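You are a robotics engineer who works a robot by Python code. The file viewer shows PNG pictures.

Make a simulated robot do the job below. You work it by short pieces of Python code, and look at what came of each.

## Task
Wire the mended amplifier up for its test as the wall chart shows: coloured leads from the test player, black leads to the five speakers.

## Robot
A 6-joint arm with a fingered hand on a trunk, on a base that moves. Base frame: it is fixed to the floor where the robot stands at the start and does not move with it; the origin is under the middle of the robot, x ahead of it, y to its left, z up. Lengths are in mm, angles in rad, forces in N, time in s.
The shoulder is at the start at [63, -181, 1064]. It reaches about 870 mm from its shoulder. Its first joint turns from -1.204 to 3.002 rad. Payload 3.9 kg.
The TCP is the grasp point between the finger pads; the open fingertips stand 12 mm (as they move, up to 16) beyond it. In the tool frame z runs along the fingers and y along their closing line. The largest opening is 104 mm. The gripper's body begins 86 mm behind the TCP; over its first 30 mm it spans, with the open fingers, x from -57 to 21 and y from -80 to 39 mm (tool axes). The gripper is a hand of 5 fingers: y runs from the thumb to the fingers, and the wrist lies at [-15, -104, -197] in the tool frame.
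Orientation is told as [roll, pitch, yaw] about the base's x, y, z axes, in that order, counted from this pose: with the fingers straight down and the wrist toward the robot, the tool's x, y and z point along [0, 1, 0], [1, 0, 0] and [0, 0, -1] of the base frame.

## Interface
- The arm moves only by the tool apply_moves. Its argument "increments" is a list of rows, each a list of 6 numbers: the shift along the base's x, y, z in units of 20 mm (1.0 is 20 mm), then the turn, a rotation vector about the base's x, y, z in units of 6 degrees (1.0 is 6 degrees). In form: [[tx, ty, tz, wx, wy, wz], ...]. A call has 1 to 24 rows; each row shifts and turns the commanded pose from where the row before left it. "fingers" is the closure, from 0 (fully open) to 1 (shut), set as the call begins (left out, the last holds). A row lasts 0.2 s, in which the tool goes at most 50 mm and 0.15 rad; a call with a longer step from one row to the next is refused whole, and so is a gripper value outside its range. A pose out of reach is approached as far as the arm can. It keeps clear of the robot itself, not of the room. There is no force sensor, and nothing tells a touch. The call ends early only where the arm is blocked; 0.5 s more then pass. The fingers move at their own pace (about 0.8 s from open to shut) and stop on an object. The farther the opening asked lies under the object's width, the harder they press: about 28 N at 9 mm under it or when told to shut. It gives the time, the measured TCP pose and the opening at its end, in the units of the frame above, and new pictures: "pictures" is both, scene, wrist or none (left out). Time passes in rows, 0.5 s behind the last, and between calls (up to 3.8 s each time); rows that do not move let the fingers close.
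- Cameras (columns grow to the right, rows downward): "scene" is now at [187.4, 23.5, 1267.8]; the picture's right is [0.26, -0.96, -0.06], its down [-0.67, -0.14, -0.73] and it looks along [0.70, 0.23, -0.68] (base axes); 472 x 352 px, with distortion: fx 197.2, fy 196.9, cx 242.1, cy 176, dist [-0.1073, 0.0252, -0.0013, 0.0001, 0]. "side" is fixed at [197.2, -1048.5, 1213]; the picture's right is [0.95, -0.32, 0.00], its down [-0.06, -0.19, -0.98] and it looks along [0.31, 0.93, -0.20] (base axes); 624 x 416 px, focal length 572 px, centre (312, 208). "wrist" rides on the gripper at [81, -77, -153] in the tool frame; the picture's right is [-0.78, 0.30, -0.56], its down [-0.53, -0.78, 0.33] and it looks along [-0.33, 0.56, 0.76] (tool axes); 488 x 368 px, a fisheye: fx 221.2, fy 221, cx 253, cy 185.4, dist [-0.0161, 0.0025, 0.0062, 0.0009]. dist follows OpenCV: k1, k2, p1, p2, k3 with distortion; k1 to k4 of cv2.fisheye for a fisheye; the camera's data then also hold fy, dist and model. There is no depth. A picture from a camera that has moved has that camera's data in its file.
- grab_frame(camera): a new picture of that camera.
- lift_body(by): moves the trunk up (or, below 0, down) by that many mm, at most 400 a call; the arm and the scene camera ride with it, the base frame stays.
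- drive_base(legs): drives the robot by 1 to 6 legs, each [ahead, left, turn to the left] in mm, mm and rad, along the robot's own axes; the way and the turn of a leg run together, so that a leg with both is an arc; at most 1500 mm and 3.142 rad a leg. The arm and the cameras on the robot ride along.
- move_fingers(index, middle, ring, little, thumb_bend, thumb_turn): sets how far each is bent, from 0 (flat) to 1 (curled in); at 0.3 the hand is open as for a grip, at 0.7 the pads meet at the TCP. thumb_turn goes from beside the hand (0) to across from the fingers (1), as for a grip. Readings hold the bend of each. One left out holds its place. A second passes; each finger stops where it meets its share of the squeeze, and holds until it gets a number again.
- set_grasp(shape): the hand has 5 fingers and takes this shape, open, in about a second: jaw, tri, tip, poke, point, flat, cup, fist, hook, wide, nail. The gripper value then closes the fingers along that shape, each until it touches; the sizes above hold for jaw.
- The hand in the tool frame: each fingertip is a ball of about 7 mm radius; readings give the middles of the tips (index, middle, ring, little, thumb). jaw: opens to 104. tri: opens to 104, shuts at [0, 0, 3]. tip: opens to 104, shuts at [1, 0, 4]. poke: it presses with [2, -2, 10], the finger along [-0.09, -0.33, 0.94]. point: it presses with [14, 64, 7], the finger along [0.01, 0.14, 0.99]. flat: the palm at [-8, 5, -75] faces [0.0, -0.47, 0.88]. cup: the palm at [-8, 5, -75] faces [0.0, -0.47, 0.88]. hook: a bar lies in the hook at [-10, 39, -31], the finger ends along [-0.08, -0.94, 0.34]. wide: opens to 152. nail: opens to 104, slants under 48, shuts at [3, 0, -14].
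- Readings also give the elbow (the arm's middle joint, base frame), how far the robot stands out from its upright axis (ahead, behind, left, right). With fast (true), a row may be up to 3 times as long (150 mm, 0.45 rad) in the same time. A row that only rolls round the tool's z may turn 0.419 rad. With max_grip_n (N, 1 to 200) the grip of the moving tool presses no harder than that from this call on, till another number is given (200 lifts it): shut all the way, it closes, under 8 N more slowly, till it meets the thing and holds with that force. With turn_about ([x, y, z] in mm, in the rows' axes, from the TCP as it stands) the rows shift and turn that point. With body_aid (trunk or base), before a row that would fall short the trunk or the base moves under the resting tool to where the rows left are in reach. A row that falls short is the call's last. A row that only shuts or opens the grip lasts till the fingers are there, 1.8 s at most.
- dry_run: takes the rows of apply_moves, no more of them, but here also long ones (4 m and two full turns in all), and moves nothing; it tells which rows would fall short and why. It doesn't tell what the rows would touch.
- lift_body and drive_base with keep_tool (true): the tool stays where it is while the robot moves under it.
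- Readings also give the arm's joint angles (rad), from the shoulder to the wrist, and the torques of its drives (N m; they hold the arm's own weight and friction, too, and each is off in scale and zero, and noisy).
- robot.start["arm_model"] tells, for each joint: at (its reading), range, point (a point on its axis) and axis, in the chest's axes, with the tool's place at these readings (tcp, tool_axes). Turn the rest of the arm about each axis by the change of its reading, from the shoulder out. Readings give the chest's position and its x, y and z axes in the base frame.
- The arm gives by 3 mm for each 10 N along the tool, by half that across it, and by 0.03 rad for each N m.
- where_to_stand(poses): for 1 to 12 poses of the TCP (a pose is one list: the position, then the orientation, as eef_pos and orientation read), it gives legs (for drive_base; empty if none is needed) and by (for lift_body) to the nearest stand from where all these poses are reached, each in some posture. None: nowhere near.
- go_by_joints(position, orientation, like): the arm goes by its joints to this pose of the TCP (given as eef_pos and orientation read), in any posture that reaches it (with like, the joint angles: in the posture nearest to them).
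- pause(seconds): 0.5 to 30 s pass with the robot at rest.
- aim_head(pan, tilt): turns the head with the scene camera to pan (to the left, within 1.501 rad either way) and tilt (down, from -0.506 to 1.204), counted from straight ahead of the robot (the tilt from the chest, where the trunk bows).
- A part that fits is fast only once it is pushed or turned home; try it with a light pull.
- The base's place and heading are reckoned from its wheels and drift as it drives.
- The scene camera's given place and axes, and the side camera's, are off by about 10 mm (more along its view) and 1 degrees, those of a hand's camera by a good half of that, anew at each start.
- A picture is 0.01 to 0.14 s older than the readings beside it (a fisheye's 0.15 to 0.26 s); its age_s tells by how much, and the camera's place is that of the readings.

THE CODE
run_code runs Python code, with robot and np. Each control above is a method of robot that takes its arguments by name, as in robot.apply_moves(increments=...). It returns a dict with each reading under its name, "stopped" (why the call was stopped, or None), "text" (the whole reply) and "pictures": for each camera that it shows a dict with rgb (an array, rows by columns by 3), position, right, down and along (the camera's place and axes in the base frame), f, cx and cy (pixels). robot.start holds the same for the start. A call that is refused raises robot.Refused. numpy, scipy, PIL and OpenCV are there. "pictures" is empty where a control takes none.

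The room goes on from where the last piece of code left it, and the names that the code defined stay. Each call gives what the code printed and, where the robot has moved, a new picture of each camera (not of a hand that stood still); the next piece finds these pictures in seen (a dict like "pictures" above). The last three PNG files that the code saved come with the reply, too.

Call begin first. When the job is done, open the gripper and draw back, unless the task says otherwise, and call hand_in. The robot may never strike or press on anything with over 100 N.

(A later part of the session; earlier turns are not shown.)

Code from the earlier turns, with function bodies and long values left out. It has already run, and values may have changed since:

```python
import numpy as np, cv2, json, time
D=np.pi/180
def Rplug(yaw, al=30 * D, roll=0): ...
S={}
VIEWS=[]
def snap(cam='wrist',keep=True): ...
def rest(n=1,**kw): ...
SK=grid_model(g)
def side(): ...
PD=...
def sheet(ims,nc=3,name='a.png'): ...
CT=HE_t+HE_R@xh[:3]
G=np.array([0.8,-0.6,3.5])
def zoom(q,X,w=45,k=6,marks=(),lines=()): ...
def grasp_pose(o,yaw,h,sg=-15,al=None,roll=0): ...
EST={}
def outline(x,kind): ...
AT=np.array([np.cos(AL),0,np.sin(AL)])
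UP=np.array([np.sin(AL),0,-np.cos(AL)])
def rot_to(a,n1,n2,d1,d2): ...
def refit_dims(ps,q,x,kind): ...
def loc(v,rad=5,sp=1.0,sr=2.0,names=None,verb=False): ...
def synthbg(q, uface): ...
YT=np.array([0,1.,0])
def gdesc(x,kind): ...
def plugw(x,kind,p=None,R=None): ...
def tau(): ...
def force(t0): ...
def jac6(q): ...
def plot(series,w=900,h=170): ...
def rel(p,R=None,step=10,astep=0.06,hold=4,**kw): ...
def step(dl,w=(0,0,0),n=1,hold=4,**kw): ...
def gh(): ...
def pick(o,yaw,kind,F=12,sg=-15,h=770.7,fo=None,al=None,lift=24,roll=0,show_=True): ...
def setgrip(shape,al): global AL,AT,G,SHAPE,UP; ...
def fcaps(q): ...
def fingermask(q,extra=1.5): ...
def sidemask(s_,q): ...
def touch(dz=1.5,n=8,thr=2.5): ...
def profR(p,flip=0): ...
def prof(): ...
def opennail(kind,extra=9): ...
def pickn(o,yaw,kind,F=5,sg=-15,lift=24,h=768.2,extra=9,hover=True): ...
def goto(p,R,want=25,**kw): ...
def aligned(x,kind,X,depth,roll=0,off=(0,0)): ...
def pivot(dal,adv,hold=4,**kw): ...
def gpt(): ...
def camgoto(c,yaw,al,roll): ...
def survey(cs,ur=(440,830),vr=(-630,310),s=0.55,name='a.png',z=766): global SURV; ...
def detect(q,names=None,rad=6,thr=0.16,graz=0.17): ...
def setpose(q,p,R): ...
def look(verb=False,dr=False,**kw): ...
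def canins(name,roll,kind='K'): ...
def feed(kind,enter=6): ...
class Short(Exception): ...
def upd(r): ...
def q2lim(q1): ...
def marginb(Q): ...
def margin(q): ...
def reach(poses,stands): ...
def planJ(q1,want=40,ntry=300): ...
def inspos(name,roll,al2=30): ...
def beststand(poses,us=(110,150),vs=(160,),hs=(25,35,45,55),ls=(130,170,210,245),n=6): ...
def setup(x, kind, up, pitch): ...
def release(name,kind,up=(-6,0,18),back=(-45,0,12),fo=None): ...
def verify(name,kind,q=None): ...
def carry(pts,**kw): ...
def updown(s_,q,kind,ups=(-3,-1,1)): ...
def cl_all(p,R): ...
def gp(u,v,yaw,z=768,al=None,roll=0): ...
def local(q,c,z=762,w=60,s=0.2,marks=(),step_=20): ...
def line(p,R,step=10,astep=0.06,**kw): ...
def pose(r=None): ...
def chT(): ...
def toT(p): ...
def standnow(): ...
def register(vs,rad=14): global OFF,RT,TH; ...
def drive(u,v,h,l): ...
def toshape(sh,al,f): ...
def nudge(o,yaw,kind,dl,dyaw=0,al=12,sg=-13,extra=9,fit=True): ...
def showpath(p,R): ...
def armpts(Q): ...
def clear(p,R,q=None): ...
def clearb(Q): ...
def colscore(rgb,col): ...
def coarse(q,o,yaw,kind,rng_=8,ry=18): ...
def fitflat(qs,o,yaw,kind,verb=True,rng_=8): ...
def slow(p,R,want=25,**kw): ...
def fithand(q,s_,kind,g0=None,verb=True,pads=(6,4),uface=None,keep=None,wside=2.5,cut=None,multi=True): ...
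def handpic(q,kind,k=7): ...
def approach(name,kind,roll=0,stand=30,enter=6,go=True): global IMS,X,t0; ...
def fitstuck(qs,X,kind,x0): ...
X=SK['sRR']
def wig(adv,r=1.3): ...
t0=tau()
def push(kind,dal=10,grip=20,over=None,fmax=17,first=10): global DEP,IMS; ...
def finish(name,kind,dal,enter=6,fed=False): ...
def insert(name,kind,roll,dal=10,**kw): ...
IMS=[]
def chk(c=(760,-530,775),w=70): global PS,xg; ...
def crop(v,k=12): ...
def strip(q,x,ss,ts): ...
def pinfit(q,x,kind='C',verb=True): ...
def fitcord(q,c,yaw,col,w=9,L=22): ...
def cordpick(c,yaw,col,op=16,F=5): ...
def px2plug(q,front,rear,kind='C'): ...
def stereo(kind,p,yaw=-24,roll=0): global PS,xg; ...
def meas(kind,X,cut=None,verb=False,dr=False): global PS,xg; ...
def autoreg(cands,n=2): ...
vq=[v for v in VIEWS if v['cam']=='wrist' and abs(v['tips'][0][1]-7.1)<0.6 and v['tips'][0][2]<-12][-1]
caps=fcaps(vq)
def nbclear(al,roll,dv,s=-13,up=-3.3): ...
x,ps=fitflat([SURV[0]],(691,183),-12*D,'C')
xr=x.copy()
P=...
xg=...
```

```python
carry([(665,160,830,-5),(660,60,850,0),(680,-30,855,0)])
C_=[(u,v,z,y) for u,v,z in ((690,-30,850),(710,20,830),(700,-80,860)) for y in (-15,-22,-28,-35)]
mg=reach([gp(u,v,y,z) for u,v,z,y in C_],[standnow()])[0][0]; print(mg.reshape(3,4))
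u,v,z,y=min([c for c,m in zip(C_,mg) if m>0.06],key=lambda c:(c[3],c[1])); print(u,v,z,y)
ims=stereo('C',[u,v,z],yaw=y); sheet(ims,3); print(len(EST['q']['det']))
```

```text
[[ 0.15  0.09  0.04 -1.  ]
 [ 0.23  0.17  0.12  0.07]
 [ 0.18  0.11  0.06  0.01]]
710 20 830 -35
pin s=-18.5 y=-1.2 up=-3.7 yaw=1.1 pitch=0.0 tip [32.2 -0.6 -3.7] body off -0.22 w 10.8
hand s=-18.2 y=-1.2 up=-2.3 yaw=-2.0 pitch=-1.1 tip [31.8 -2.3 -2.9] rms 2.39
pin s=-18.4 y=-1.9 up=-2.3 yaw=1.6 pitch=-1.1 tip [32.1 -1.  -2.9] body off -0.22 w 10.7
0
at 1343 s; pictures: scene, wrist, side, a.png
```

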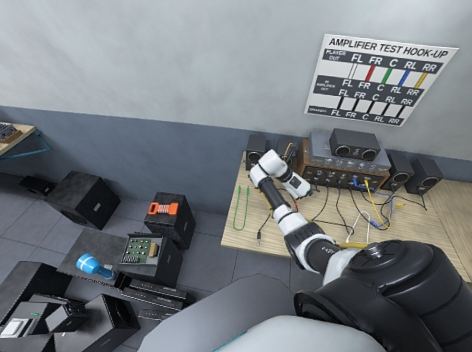

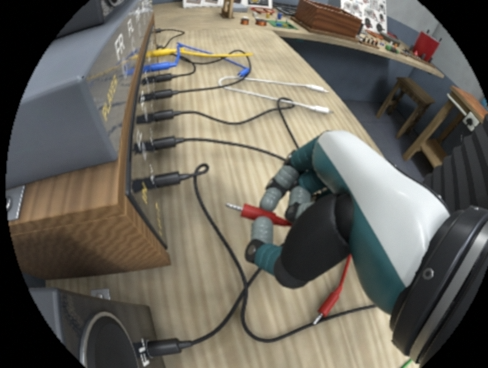

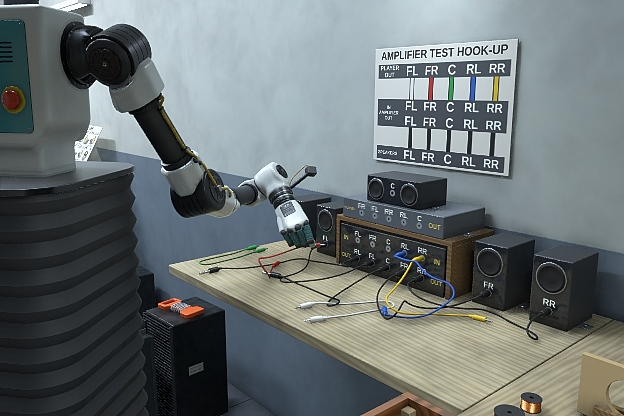

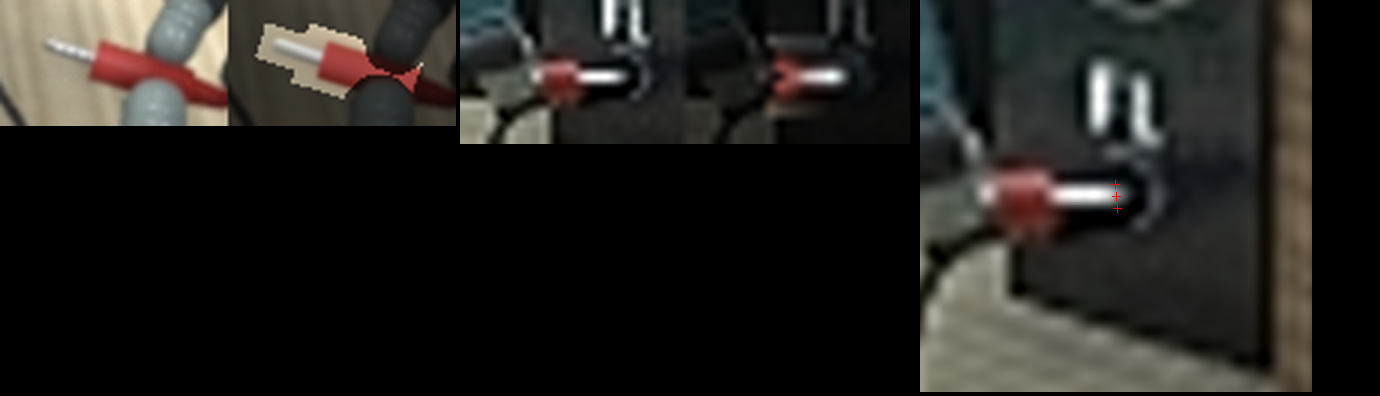

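```python
xg=setup(xg,'C',-3.2,0)
carry([(690,-40,850,-5)])
ok=approach('inFR','C',roll=0,stand=44,enter=4.5); print(ok,cl_all(EST['p'],EST['R'])[[0,15,16]],cl_all(EST['p']+[16,0,0],EST['R']))
if ok:
    F=push('C',dal=3,first=8,grip=18,fmax=14.5,over=16); print(DEP)
```

```text
pin s=-18.8 y=-1.9 up=-3.2 yaw=5.7 pitch=0.0 tip [32.5  1.3 -3.2] body off 0.04 w 10.9
[-42.88  -2.7    0.92] [ 1.   -0.08 -0.  ] 8 True
[-39.58   1.53  -0.28] [ 1.    0.05 -0.  ] 8 True
[-10.14   0.45  -0.04] [ 1.    0.05 -0.  ] 3 [-1.07  0.16 -0.14]
[-3.8   0.21  0.43] [ 1.    0.05 -0.  ] 3 [-0.24 -0.05 -0.46]
  feed cmd -1.8  read -1.4 [-0.02  0.28  0.31]
  feed cmd 0.2  read -0.5 [-0.13  0.34  0.49]
  feed cmd 2.2  read -0.4 [3.28 0.37 0.43]
  feed cmd 4.2  read 2.7 [3.91 0.56 1.02]
True [41. 19. 21.] [33. 48. 70. 38. 19. 63. 41. 26. 17. 54. 53. 32. 35. 15. 18.  3.  5.]
6/2.2:5.9N 8/4.6:5.3N 10/8.3:4.6N 12/11.1:4.3N 14/10.8:5.6N 16/12.8:6.5N 18/13.5:8.3N 20/16.8:7.1N [ 7.1 -0.5  3.8] 1.3
20.24703660275486
at 1367 s; pictures: scene, wrist, side, a.png, c.png
```

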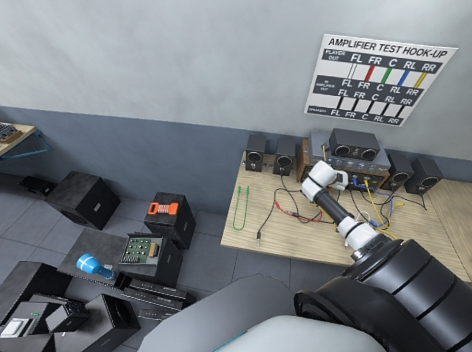

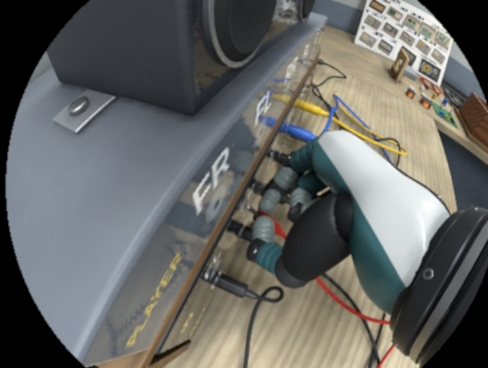

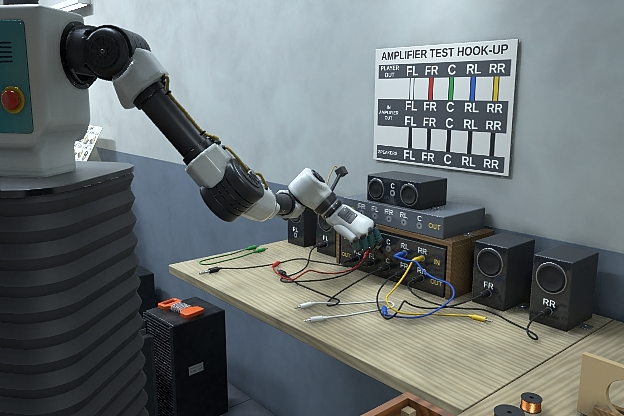

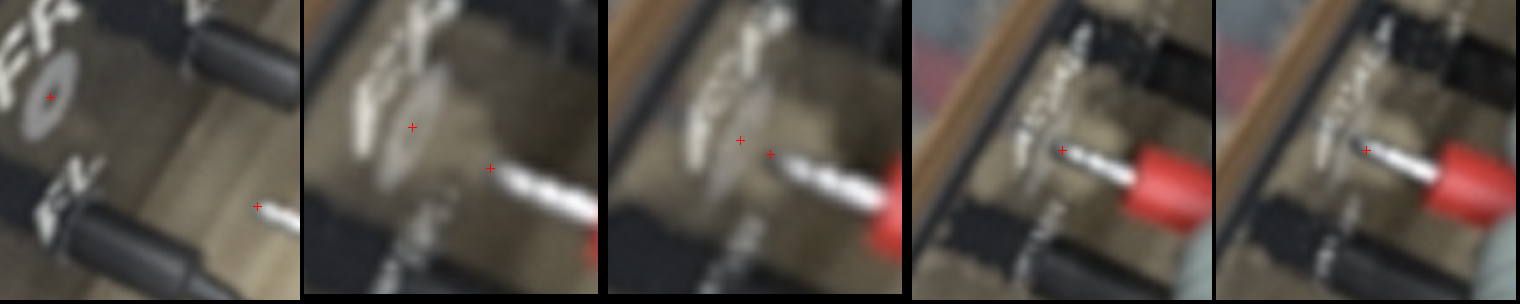

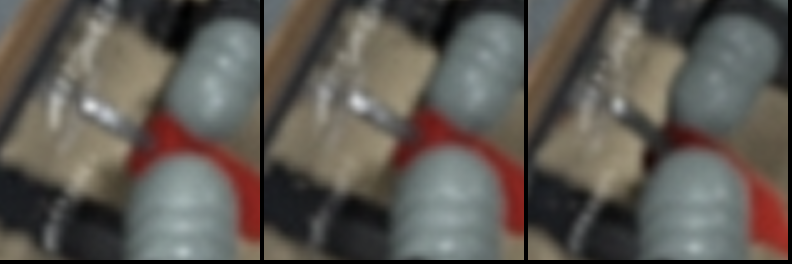

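```python
step([-25,0,0],n=6); q=look(); print(S['opening'],S['fingertips'][0],S['fingertips'][4])
sheet([zoom(q,gpt(),45,6),zoom(side(),gpt(),35,7)],2)
```

```text
0.1 [3.8, 3.5, -14.8] [3.1, -6.8, -15.3]
at 1369 s; pictures: scene, wrist, side, a.png
```

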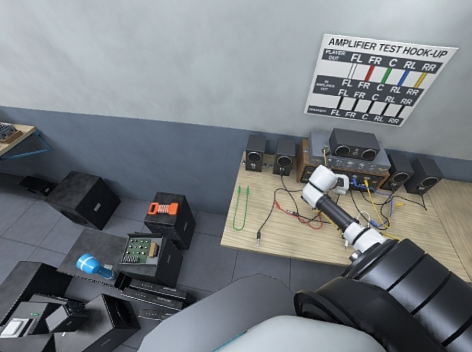

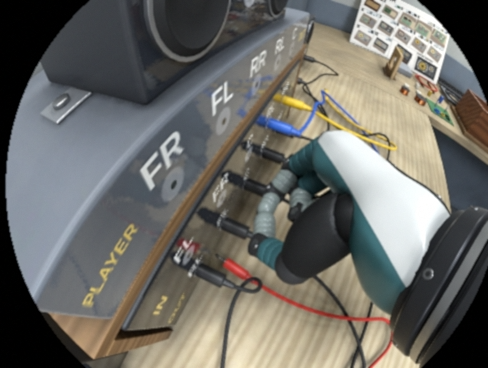

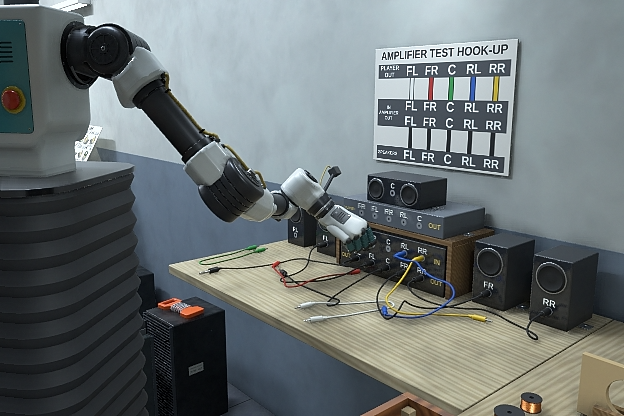

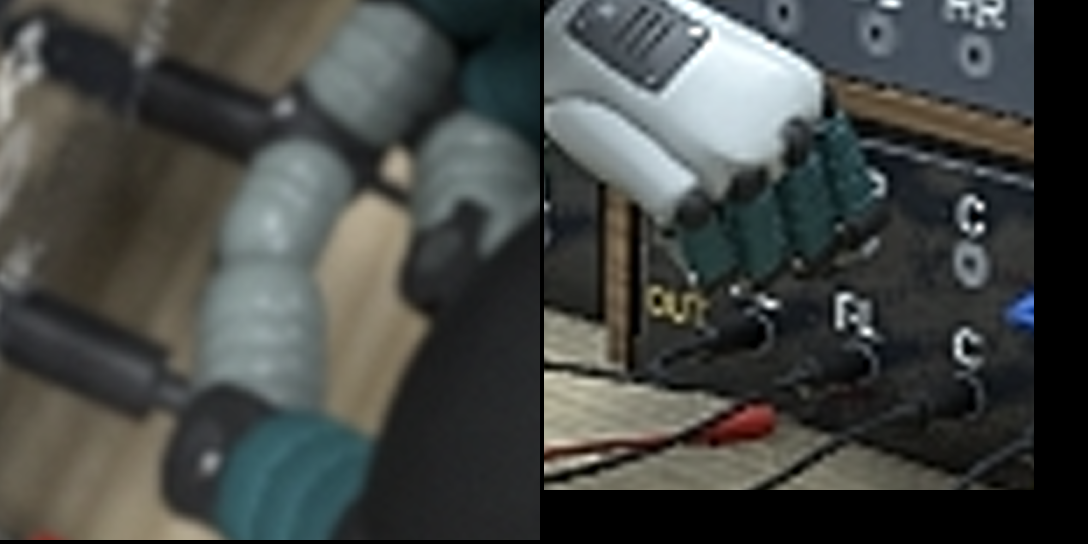

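```python
step([-30,10,20],n=3); opennail('C')
survey([([640,20,1000],60,-5,10),([640,150,1000],60,-5,10),([600,230,1020],90,-5,10)],ur=(440,850),vr=(-220,320),s=0.42)
```

```text
skip [640, 20, 1000] [640.09 -83.29 851.07] None
at 1379 s; pictures: scene, wrist, side, a.png
```

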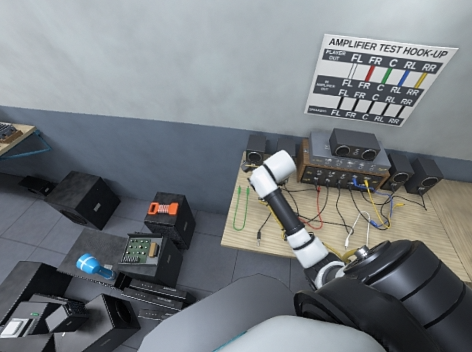

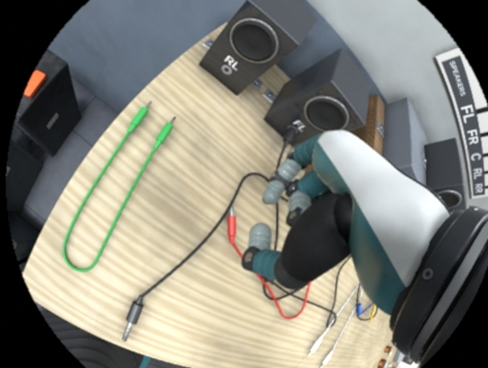

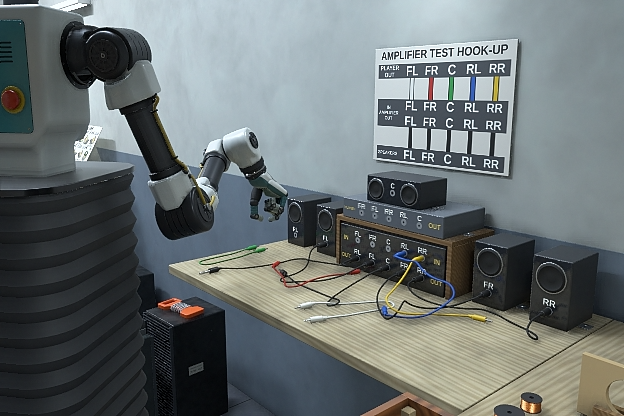

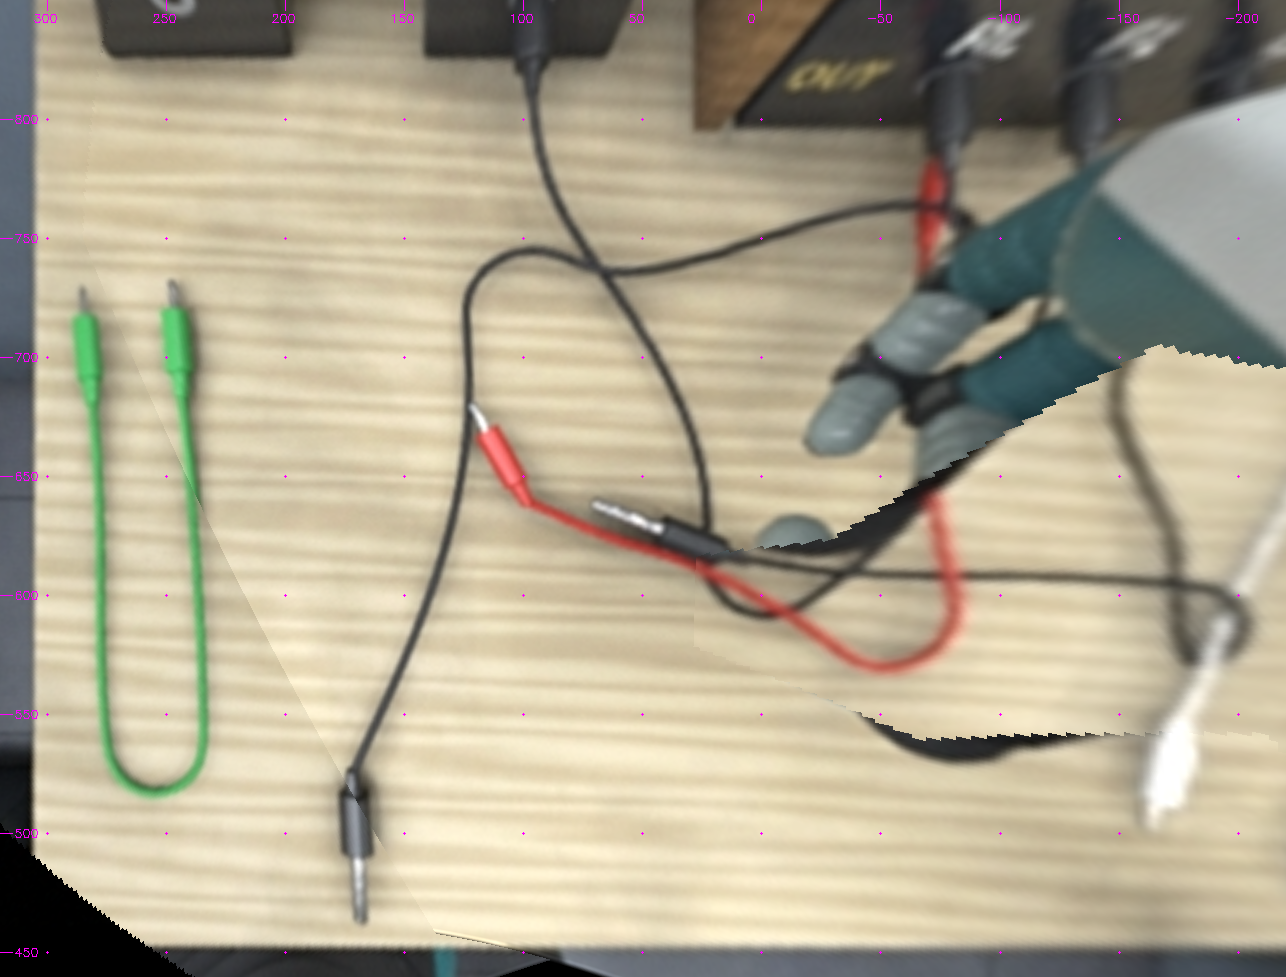

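```python
def feed(kind,enter=6):
    u0=pose()[0][0]; g0=gpt()[0]; log=[]
    while True:
        step([2,0,0]); q=snap(); F=force(t0); dep=plugw(xg,kind)[0][0]-X[0]; log.append('%.0f:%s'%(dep,F.round(1)))
        if dep>1: IMS.append(zoom(setpose(q,EST['p'],EST['R']),X,30,5,[X]))
        if F[0]>3.4 or dep>enter-1: print('feed',' '.join(log)); sheet(IMS[-6:],6); return F[0]<2.4
COL='green'
goto(*gp(690,235,10,840,15))
res=nudge((720,246),3*D,'C',np.array([-5,-26.]),0,al=15)
```

```text
flat [719.2 247.2 764.9] [ 4.8 -0. ] rms 0.71 coarse 0.81 [-0.8 -0.8]
flat [720.  247.  764.9] [ 5.7 -0. ] rms 0.72 coarse 0.90 [-0.2 -0.2]
772.5 [-0.9   0.04  0.21]
now about [714.8  221.36] 5.715281071110573
at 1397 s; pictures: scene, wrist, side, a.png
```

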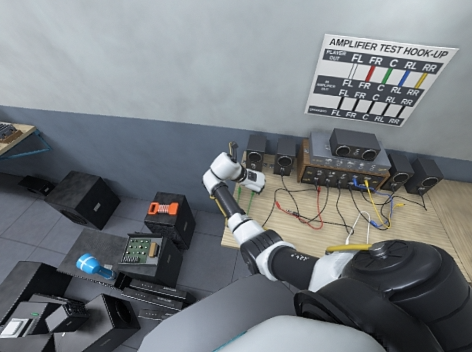

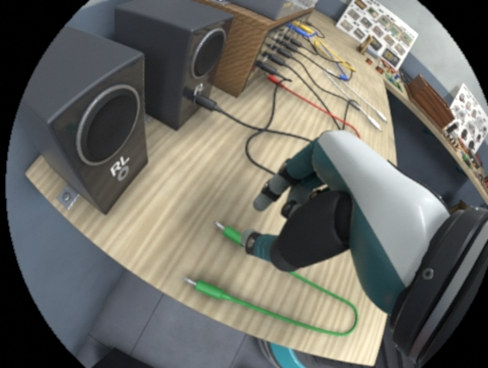

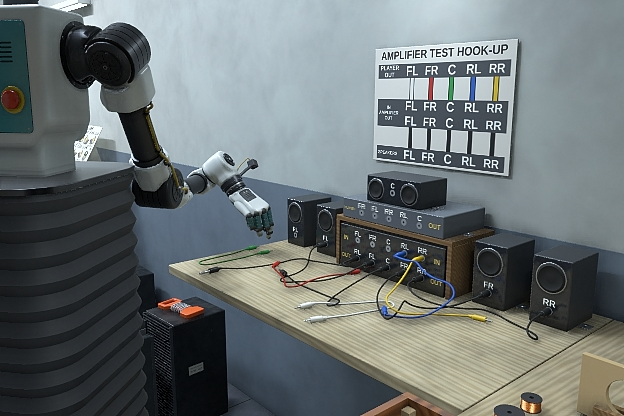

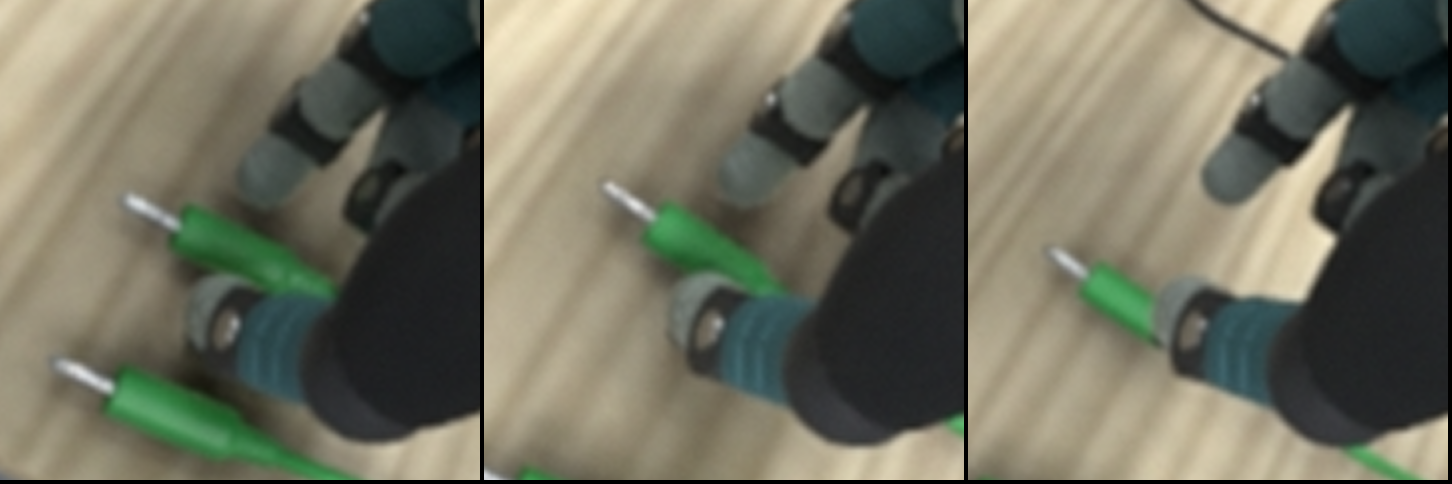

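```python
q=look(); x,ps=fitflat([q],res[0],-2*D,'C',rng_=10)
toshape('nail',27,0.8)
xg=pickn(x[:2],x[3],'C',sg=-16,lift=20)
if xg is not None:
    rest(4,fingers=1.0,max_grip_n=10); rest(3); q=look(); xg=pinfit(q,xg)
```

```text
flat [717.3 221.  764.9] [-5.6 -0. ] rms 0.59 coarse 0.82 [-0.5  0.6]
flat [716.4 221.  764.9] [-3.6  0. ] rms 0.96 coarse 0.77 [0.  1.1]
flat [716.7 221.4 764.9] [-4.1  0. ] rms 0.9 coarse 0.84 [-0.7  0.4]
at [-1.32  0.79  1.05 -0.18  0.04  0.44] 769.2 -0.7
at [ 0.23 -0.39  0.53 -0.17  0.11 -0.11] 768.7 -2.5
shut 6.6 [4.3, 9.0, -14.0] [3.5, -13.4, -14.5] 768.6 [ 0.8  -0.14 -2.  ]
hand s=-15.2 y=-0.7 up=-3.7 yaw=0.7 pitch=0.0 tip [28.9 -0.4 -3.7] rms 1.24
lifted 6.0 [4.3, 9.0, -14.0] [2.5, -11.6, -15.1]
hand s=-15.1 y=-2.0 up=-3.7 yaw=6.3 pitch=0.0 tip [28.9  1.1 -3.7] rms 0.96
pin s=-15.6 y=-1.9 up=-3.7 yaw=3.3 pitch=0.0 tip [29.4 -0.2 -3.7] body off -0.05 w 10.4
at 1413 s; pictures: scene, wrist, side, a.png
```

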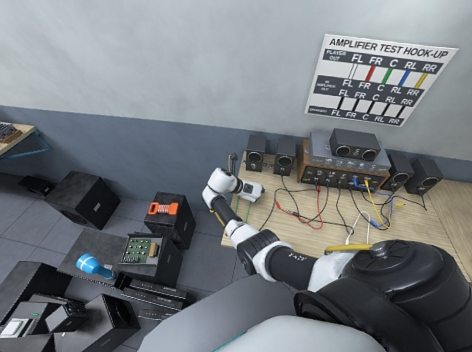

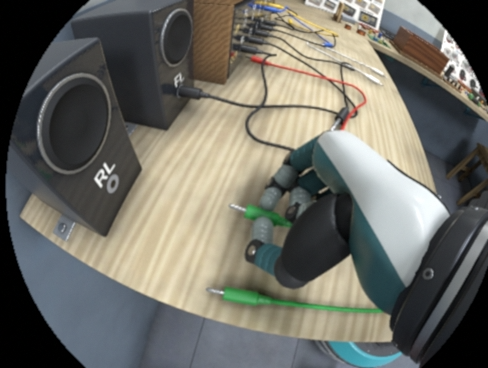

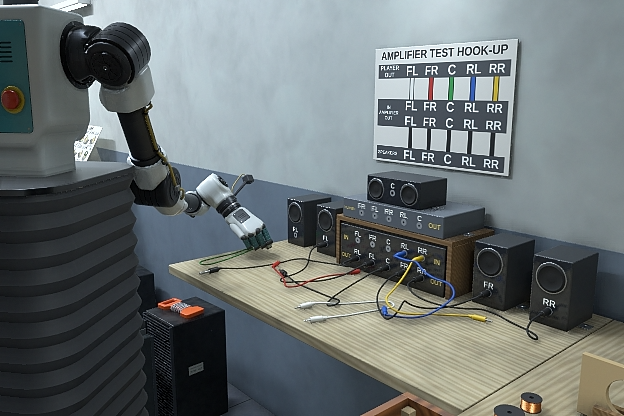

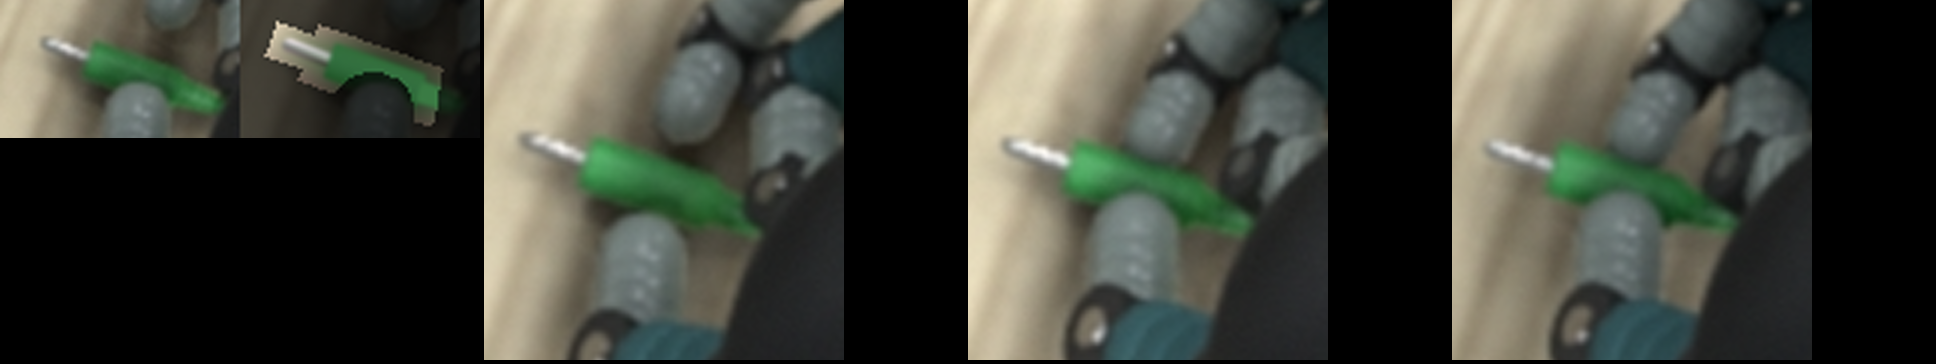

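```python
print(reach([gp(690,v,y,865) for v in (-150,-180,-200) for y in (0,15)],[standnow()])[0])
carry([(690,190,835,0),(680,60,860,0),(690,-80,865,5)])
q=look(); xg=pinfit(q,xg)
line(*gp(690,-185,12,865),step=8); rest(3); q=look(); xg=pinfit(q,xg); s1=side()
carry([(700,-80,860,-5)])
ims=stereo('C',[710,0,835],yaw=-31); sheet(ims+[zoom(s1,np.array([660,100,770.]),70,3)],4); print(len(EST['q']['det']))
```

```text
[[ 0.15 -1.   -1.   -1.   -1.   -1.  ]]
pin s=-16.8 y=-1.8 up=-3.7 yaw=6.8 pitch=0.0 tip [30.4  1.8 -3.7] body off 0.11 w 11.1
Traceback (most recent call last):
  File "code186", line 5, in <module>
    line(*gp(690,-185,12,865),step=8); rest(3); q=look(); xg=pinfit(q,xg); s1=side()
    ~~~~^^^^^^^^^^^^^^^^^^^^^^^^^^^^^
  File "code77", line 4, in line
    if not ck['ok'] or ck['clear'][0]<0 or ck['margin']<min(0.02,margin(qnow())-0.01): raise Short('line '+str(ck))
                                                                                       ^^^^^^^^^^^^^^^^^^^^^^^^^^^^
Short: line {'ok': False, 'at': 5, 'q': array([-0.8 ,  1.26,  1.86,  0.24, -1.29,  2.98])}
at 1418 s; pictures: scene, wrist, side
```

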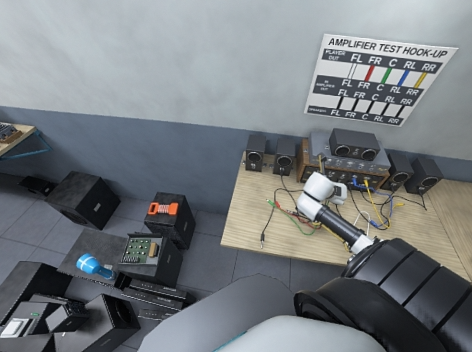

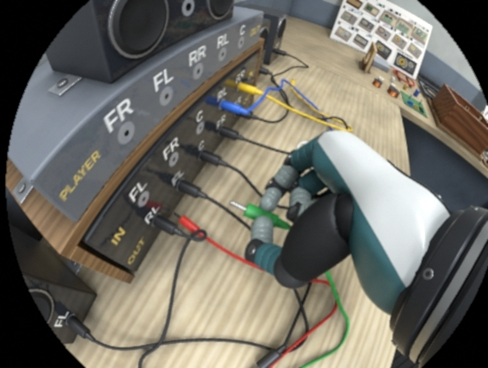

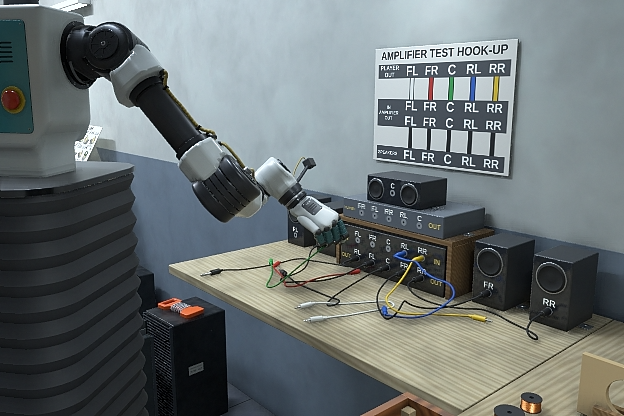

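```python
carry([(700,-50,855,-10)])
ims=stereo('C',[710,0,835],yaw=-31); sheet(ims,4); print(len(EST['q']['det']),S['opening'])
```

```text
pin s=-16.1 y=-1.4 up=-3.7 yaw=3.6 pitch=0.0 tip [29.8  0.5 -3.7] body off -0.17 w 10.7
hand s=-15.8 y=-1.7 up=-2.1 yaw=0.1 pitch=1.4 tip [29.5 -1.6 -1.4] rms 2.63
pin s=-15.9 y=-2.2 up=-2.1 yaw=3.0 pitch=1.4 tip [29.7 -0.6 -1.4] body off -0.17 w 10.5
0 5.1
at 1424 s; pictures: scene, wrist, side, a.png
```

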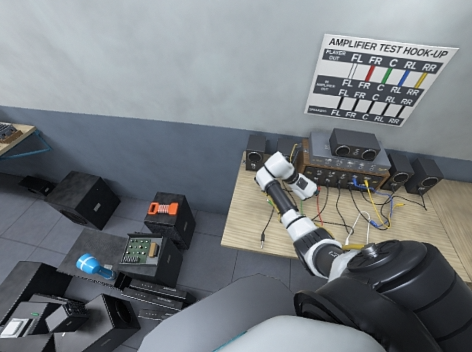

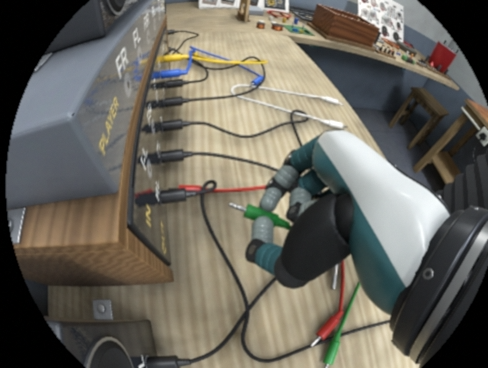

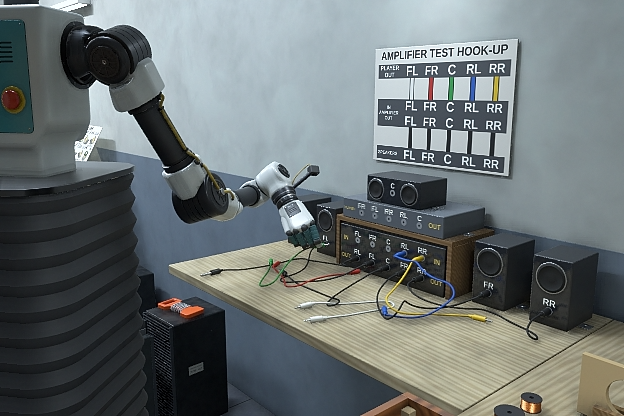

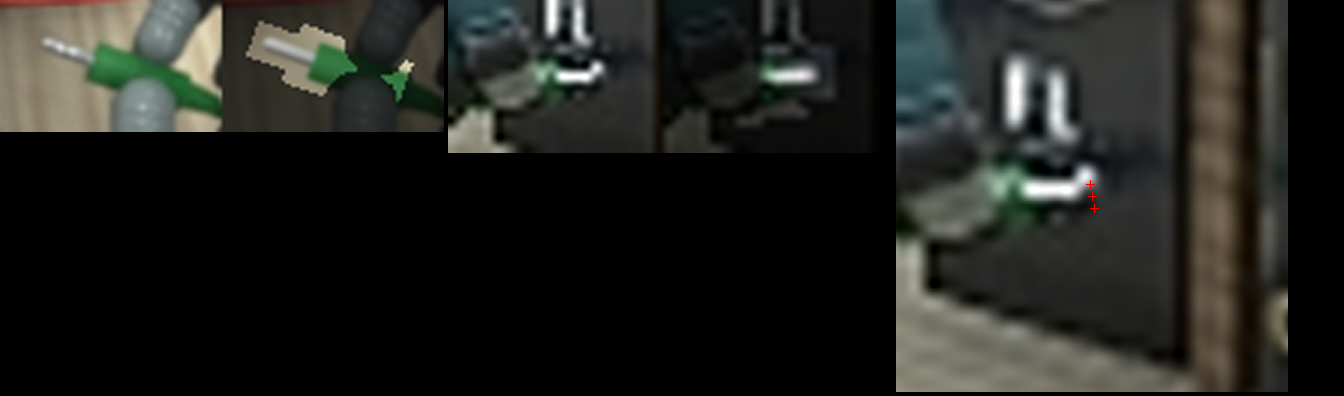

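```python
def feed(kind,enter=6,thr=3.0):
    log=[]; dep=plugw(xg,kind)[0][0]-X[0]
    while True:
        step([1.6 if dep>-1.7 else -0.5-dep,0,0],hold=3); F=force(t0); dep=plugw(xg,kind)[0][0]-X[0]; log.append('%.1f:%s'%(dep,F.round(1)))
        if F[0]>thr or dep>enter-0.8:
            IMS.append(zoom(setpose(snap(),EST['p'],EST['R']),X,30,5,[X])); print('feed',' '.join(log)); sheet(IMS[-6:],6); return F[0]<thr-0.7
def search(kind,enter=4.5,offs=(0,-2,2,-4,4)):
    global xg,t0
    r=EST['R']@(CT-G); r[0]=0; r/=np.linalg.norm(r); last=0
    for k,o_ in enumerate(offs):
        if k:
            dep=plugw(xg,kind)[0][0]-X[0]; step([-4-dep,0,0],n=2); e,a_,q=meas(kind,X,dr=True); e=e-r*(e@r); e[0]=0
            step(r*(o_-last)-e); last=o_; t0=tau(); print('offset',o_,e.round(1))
        if feed(kind,enter):
            if o_:   # the tip was really this much off: keep the model on the socket
                a=rot_to(AT,YT,UP,xg[3],xg[4]); L=PD[kind]['lp']; s=-(G-xg[:3])@a; c=xg[:3]-a*s; tip=xg[:3]+a*L-EST['R'].T@r*o_; a2=(tip-c)/np.linalg.norm(tip-c)
                xg=np.r_[c+a2*s,(a2@YT)/(a2@AT),(a2@UP)/(a2@AT)]; print(gdesc(xg,kind))
            return True
    dep=plugw(xg,kind)[0][0]-X[0]; step([-12-dep,0,0],n=3); return False
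xg=setup(xg,'C',-2.8,1.4)
carry([(700,-60,855,-5)])
print(canins('inC',0))
approach('inC','C',roll=0,stand=40,go=False); print(cl_all(EST['p']+[8,0,0],EST['R'])[[0,15,16]])
ok=search('C'); print(ok)
```

```text
[(0.34, (63.2, 0)), (0.51, (19.6, 0)), (0.37, (2.1, 16))]
pin s=-16.6 y=-2.2 up=-2.8 yaw=6.5 pitch=1.4 tip [30.5  1.2 -2.1] body off 0.14 w 11.0
[-38.58  -1.45   0.87] [ 1.   -0.07  0.  ] 6 True
[-34.22  -1.14  -0.2 ] [ 1.   -0.02 -0.  ] 7 True
  moved in hand? [-1.  -0.  -0.5]
[-12.    -0.18  -0.34] [ 1.   -0.04 -0.  ] 3 [-0.08  0.05  0.35]
[-3.39 -0.04  0.13] [ 1.   -0.04  0.  ] 1 [-0.47 -0.32 -0.03]
[11. 15. 19.]
feed -0.5:[ 0.5 -0.1  0.1] 1.1:[ 1.7 -0.1  0.5] 2.7:[2.8 0.1 0.9] 4.3:[ 4.2 -0.   1.1]
  moved in hand? [-1.1  0.2 -0.5]
offset -2 [ 0.  -0.3  0.2]
feed -0.5:[-0.  -0.1  0.4] 1.1:[-0.3  0.3  0.2] 2.7:[0.5 0.7 0.4] 4.3:[1.9 1.4 0.8]
s=-14.4 y=-3.3 up=-2.8 yaw=9.0 pitch=5.1 tip [28.5  1.1 -0.3]
True
at 1445 s; pictures: scene, wrist, side, a.png
```

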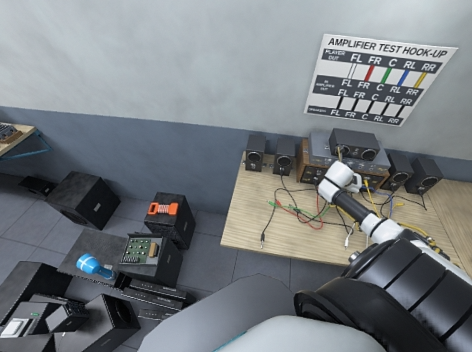

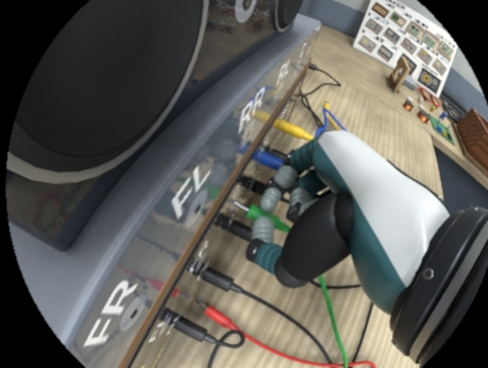

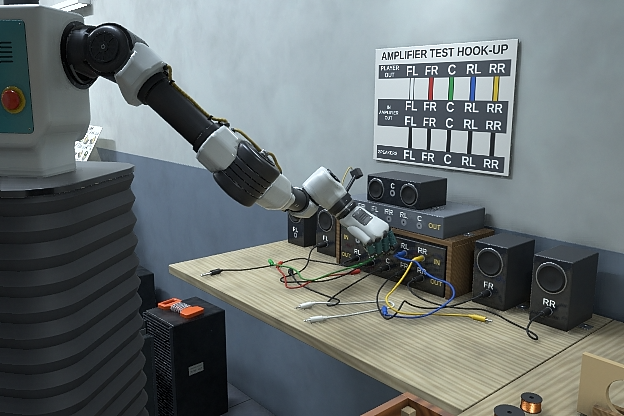

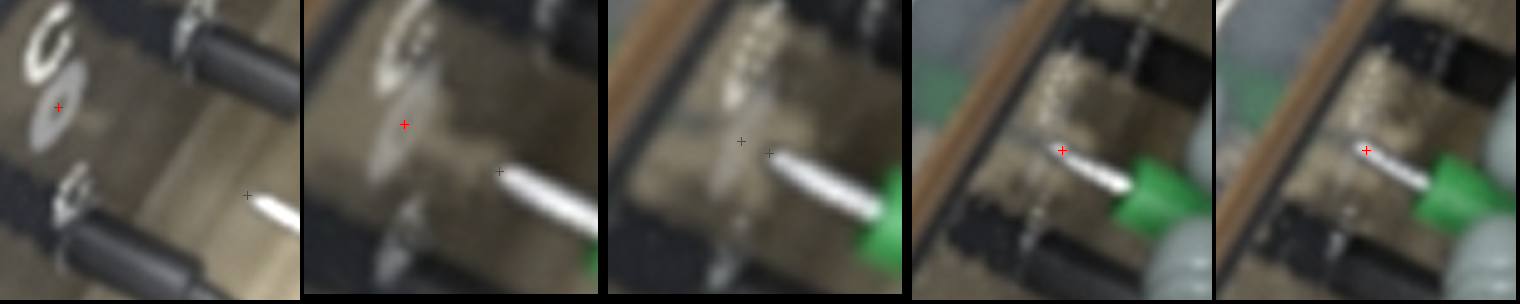

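```python
step([-20,0,0],n=4); step([-20,0,5],n=2)
C_=[(u,v,z,y) for u,v,z in ((715,-140,845),(715,-110,845)) for y in (-15,-22,-28,-35)]
mg=reach([gp(u,v,y,z) for u,v,z,y in C_],[standnow()])[0][0]; print(mg.reshape(2,4),[clear(*gp(u,v,y,z))[0] for u,v,z,y in C_])
u,v,z,y=min([c for c,m in zip(C_,mg) if m>0.06],key=lambda c:(c[3],c[1])); print(u,v,z,y)
q=look(); xg=pinfit(q,setup(xg,'C',-2.8,4))
ims=stereo('C',[u,v,z],yaw=y); s_=side(); sheet(ims+[updown(s_,EST['q'],'C',(-3,0,3))],4); print(len(EST['q']['det']),S['opening'])
```

```text
[[0.32 0.26 0.2  0.15]
 [0.28 0.22 0.16 0.11]] [42.9, 32.8, 24.6, 16.1, 54.6, 44.5, 35.7, 25.4]
715 -140 845 -35
pin s=-14.3 y=-2.6 up=-2.8 yaw=7.6 pitch=4.1 tip [28.2  1.  -0.9] body off 0.16 w 10.7
pin s=-14.1 y=-2.9 up=-2.8 yaw=9.5 pitch=4.1 tip [28.   1.6 -0.9] body off -0.13 w 10.7
hand s=-13.9 y=-1.4 up=-4.9 yaw=5.3 pitch=6.5 tip [28.   1.2 -1.8] rms 2.53
pin s=-14.0 y=-1.9 up=-4.9 yaw=8.3 pitch=6.5 tip [28.1  2.  -1.8] body off -0.13 w 10.8
2 3.4
at 1456 s; pictures: scene, wrist, side, a.png
```

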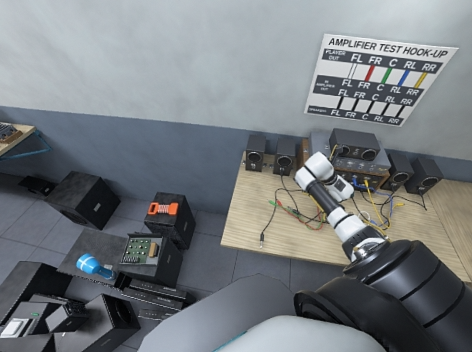

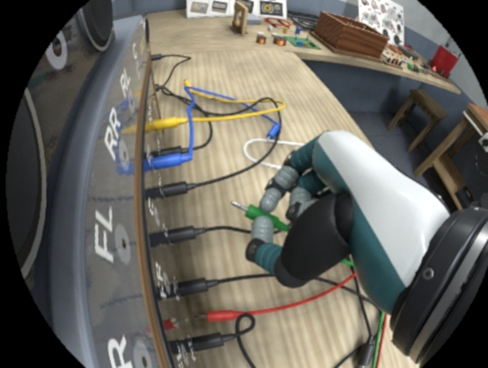

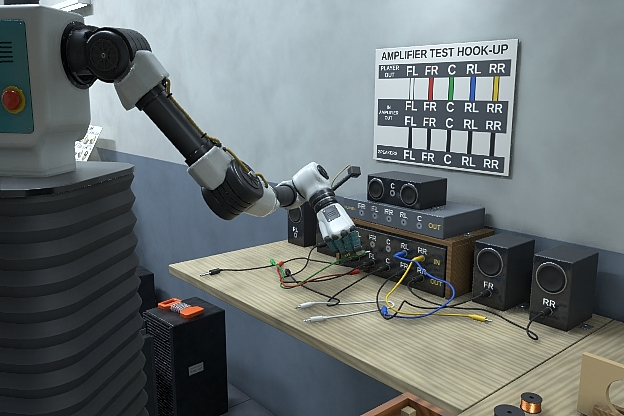

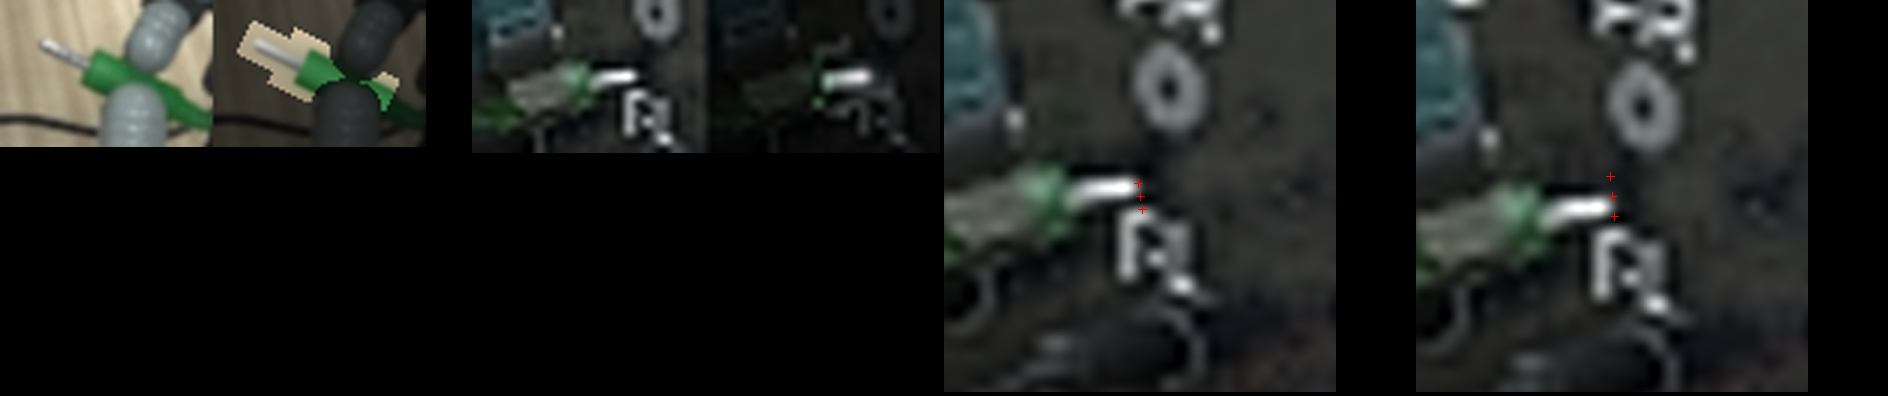

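```python
s_=side(); caps2=caps+[(caps[1][1],np.array([8,48,-75.]),10),(np.array([-11,5,-35.]),np.array([-11,40,-35.]),10),(np.array([-11,40,-35.]),np.array([-11,48,-75.]),10),(np.array([-28,40,-35.]),np.array([-28,48,-75.]),10)]
def vis(name,roll,du,al=27,yaw=0,back=0):
    R=Rplug(yaw*D,al*D,roll*D); tip=SK[name]+[du,0,0]; c=tip-R@(np.array([np.cos(al*D),0,np.sin(al*D)])*30); pt=tip-[back,0,0]; d=s_['position']-pt; d/=np.linalg.norm(d); out=[]
    for A,B,r in caps2:
        P_=(A+(B-A)*np.linspace(0,1,12)[:,None]-G)@R.T+c+[0,0,3]-pt; out.append((np.linalg.norm(P_-np.outer(P_@d,d),axis=1)-r).min())
    return round(min(out),1)
for nm in ('inC','inFL','plC','plFR'):
    print(nm,[(roll,vis(nm,roll,-5),vis(nm,roll,-5,back=8)) for roll in (20,0,-15,-25,-35)])
for nm in ('inC','inFR','inFL','plC'):
  for roll in (0,-15,-25):
    P=inspos(nm,roll,33); print(nm,roll,reach(P,[standnow()])[0][0],[cl_all(*p)[:5].min() for p in P],cl_all(*P[-1]).argmin())
```

```text
inC [(20, np.float64(-8.9), np.float64(-5.7)), (0, np.float64(-7.0), np.float64(-8.7)), (-15, np.float64(-4.0), np.float64(-3.9)), (-25, np.float64(0.7), np.float64(-1.0)), (-35, np.float64(4.7), np.float64(1.1))]
inFL [(20, np.float64(-4.5), np.float64(-9.4)), (0, np.float64(-7.7), np.float64(-7.8)), (-15, np.float64(-2.2), np.float64(-2.8)), (-25, np.float64(2.3), np.float64(0.2)), (-35, np.float64(6.4), np.float64(2.3))]
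plC [(20, np.float64(-6.5), np.float64(-7.7)), (0, np.float64(-9.5), np.float64(-7.9)), (-15, np.float64(-2.9), np.float64(-3.7)), (-25, np.float64(1.2), np.float64(-1.2)), (-35, np.float64(4.0), np.float64(0.6))]
plFR [(20, np.float64(-4.8), np.float64(-8.9)), (0, np.float64(-6.6), np.float64(-7.1)), (-15, np.float64(-0.8), np.float64(-1.7)), (-25, np.float64(3.8), np.float64(0.9)), (-35, np.float64(7.0), np.float64(2.7))]
inC 0 [0.35 0.48 0.47] [np.float64(58.0), np.float64(22.0), np.float64(7.0)] 16
inC -15 [0.48 0.55 0.53] [np.float64(58.0), np.float64(28.0), np.float64(19.0)] 16
inC -25 [0.46 0.54 0.54] [np.float64(50.0), np.float64(15.0), np.float64(1.0)] 16
inFR 0 [0.47 0.52 0.52] [np.float64(73.0), np.float64(46.0), np.float64(27.0)] 16
inFR -15 [0.42 0.49 0.57] [np.float64(60.0), np.float64(33.0), np.float64(25.0)] 16
inFR -25 [0.42 0.49 0.55] [np.float64(62.0), np.float64(35.0), np.float64(27.0)] 16
inFL 0 [0.4  0.46 0.56] [np.float64(79.0), np.float64(52.0), np.float64(27.0)] 16
inFL -15 [0.38 0.45 0.55] [np.float64(87.0), np.float64(52.0), np.float64(27.0)] 16
inFL -25 [0.38 0.45 0.52] [np.float64(88.0), np.float64(52.0), np.float64(27.0)] 16
plC 0 [-1. -1. -1.] [np.float64(82.0), np.float64(58.0), np.float64(42.0)] 16
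plC -15 [-1.    0.3   0.39] [np.float64(67.0), np.float64(37.0), np.float64(26.0)] 16
plC -25 [0.33 0.49 0.51] [np.float64(60.0), np.float64(25.0), np.float64(11.0)] 16
at 1461 s; pictures: none, as the robot has not moved
```

```python
carry([(690,-60,840,-15),(680,60,825,-5),(685,215,810,0),(685,215,785,0)])
look(); p,R=gp(685,215,0,772); rel(p,R,step=5); look(); print(gh(),S['opening']); touch(1.2,4,1.8)
rest(4,fingers=0.8,max_grip_n=200); upd(robot.move_fingers(middle=1,ring=1,little=1)); step([0,0,40],n=4)
survey([([640,150,1000],60,-5,10),([600,230,1020],90,-5,10)],ur=(440,850),vr=(-220,320),s=0.42)
```

```text
772.1 4.4
  down 771.8 [ 0.43 -0.16 -2.04]
at 1488 s; pictures: scene, wrist, side, a.png
```

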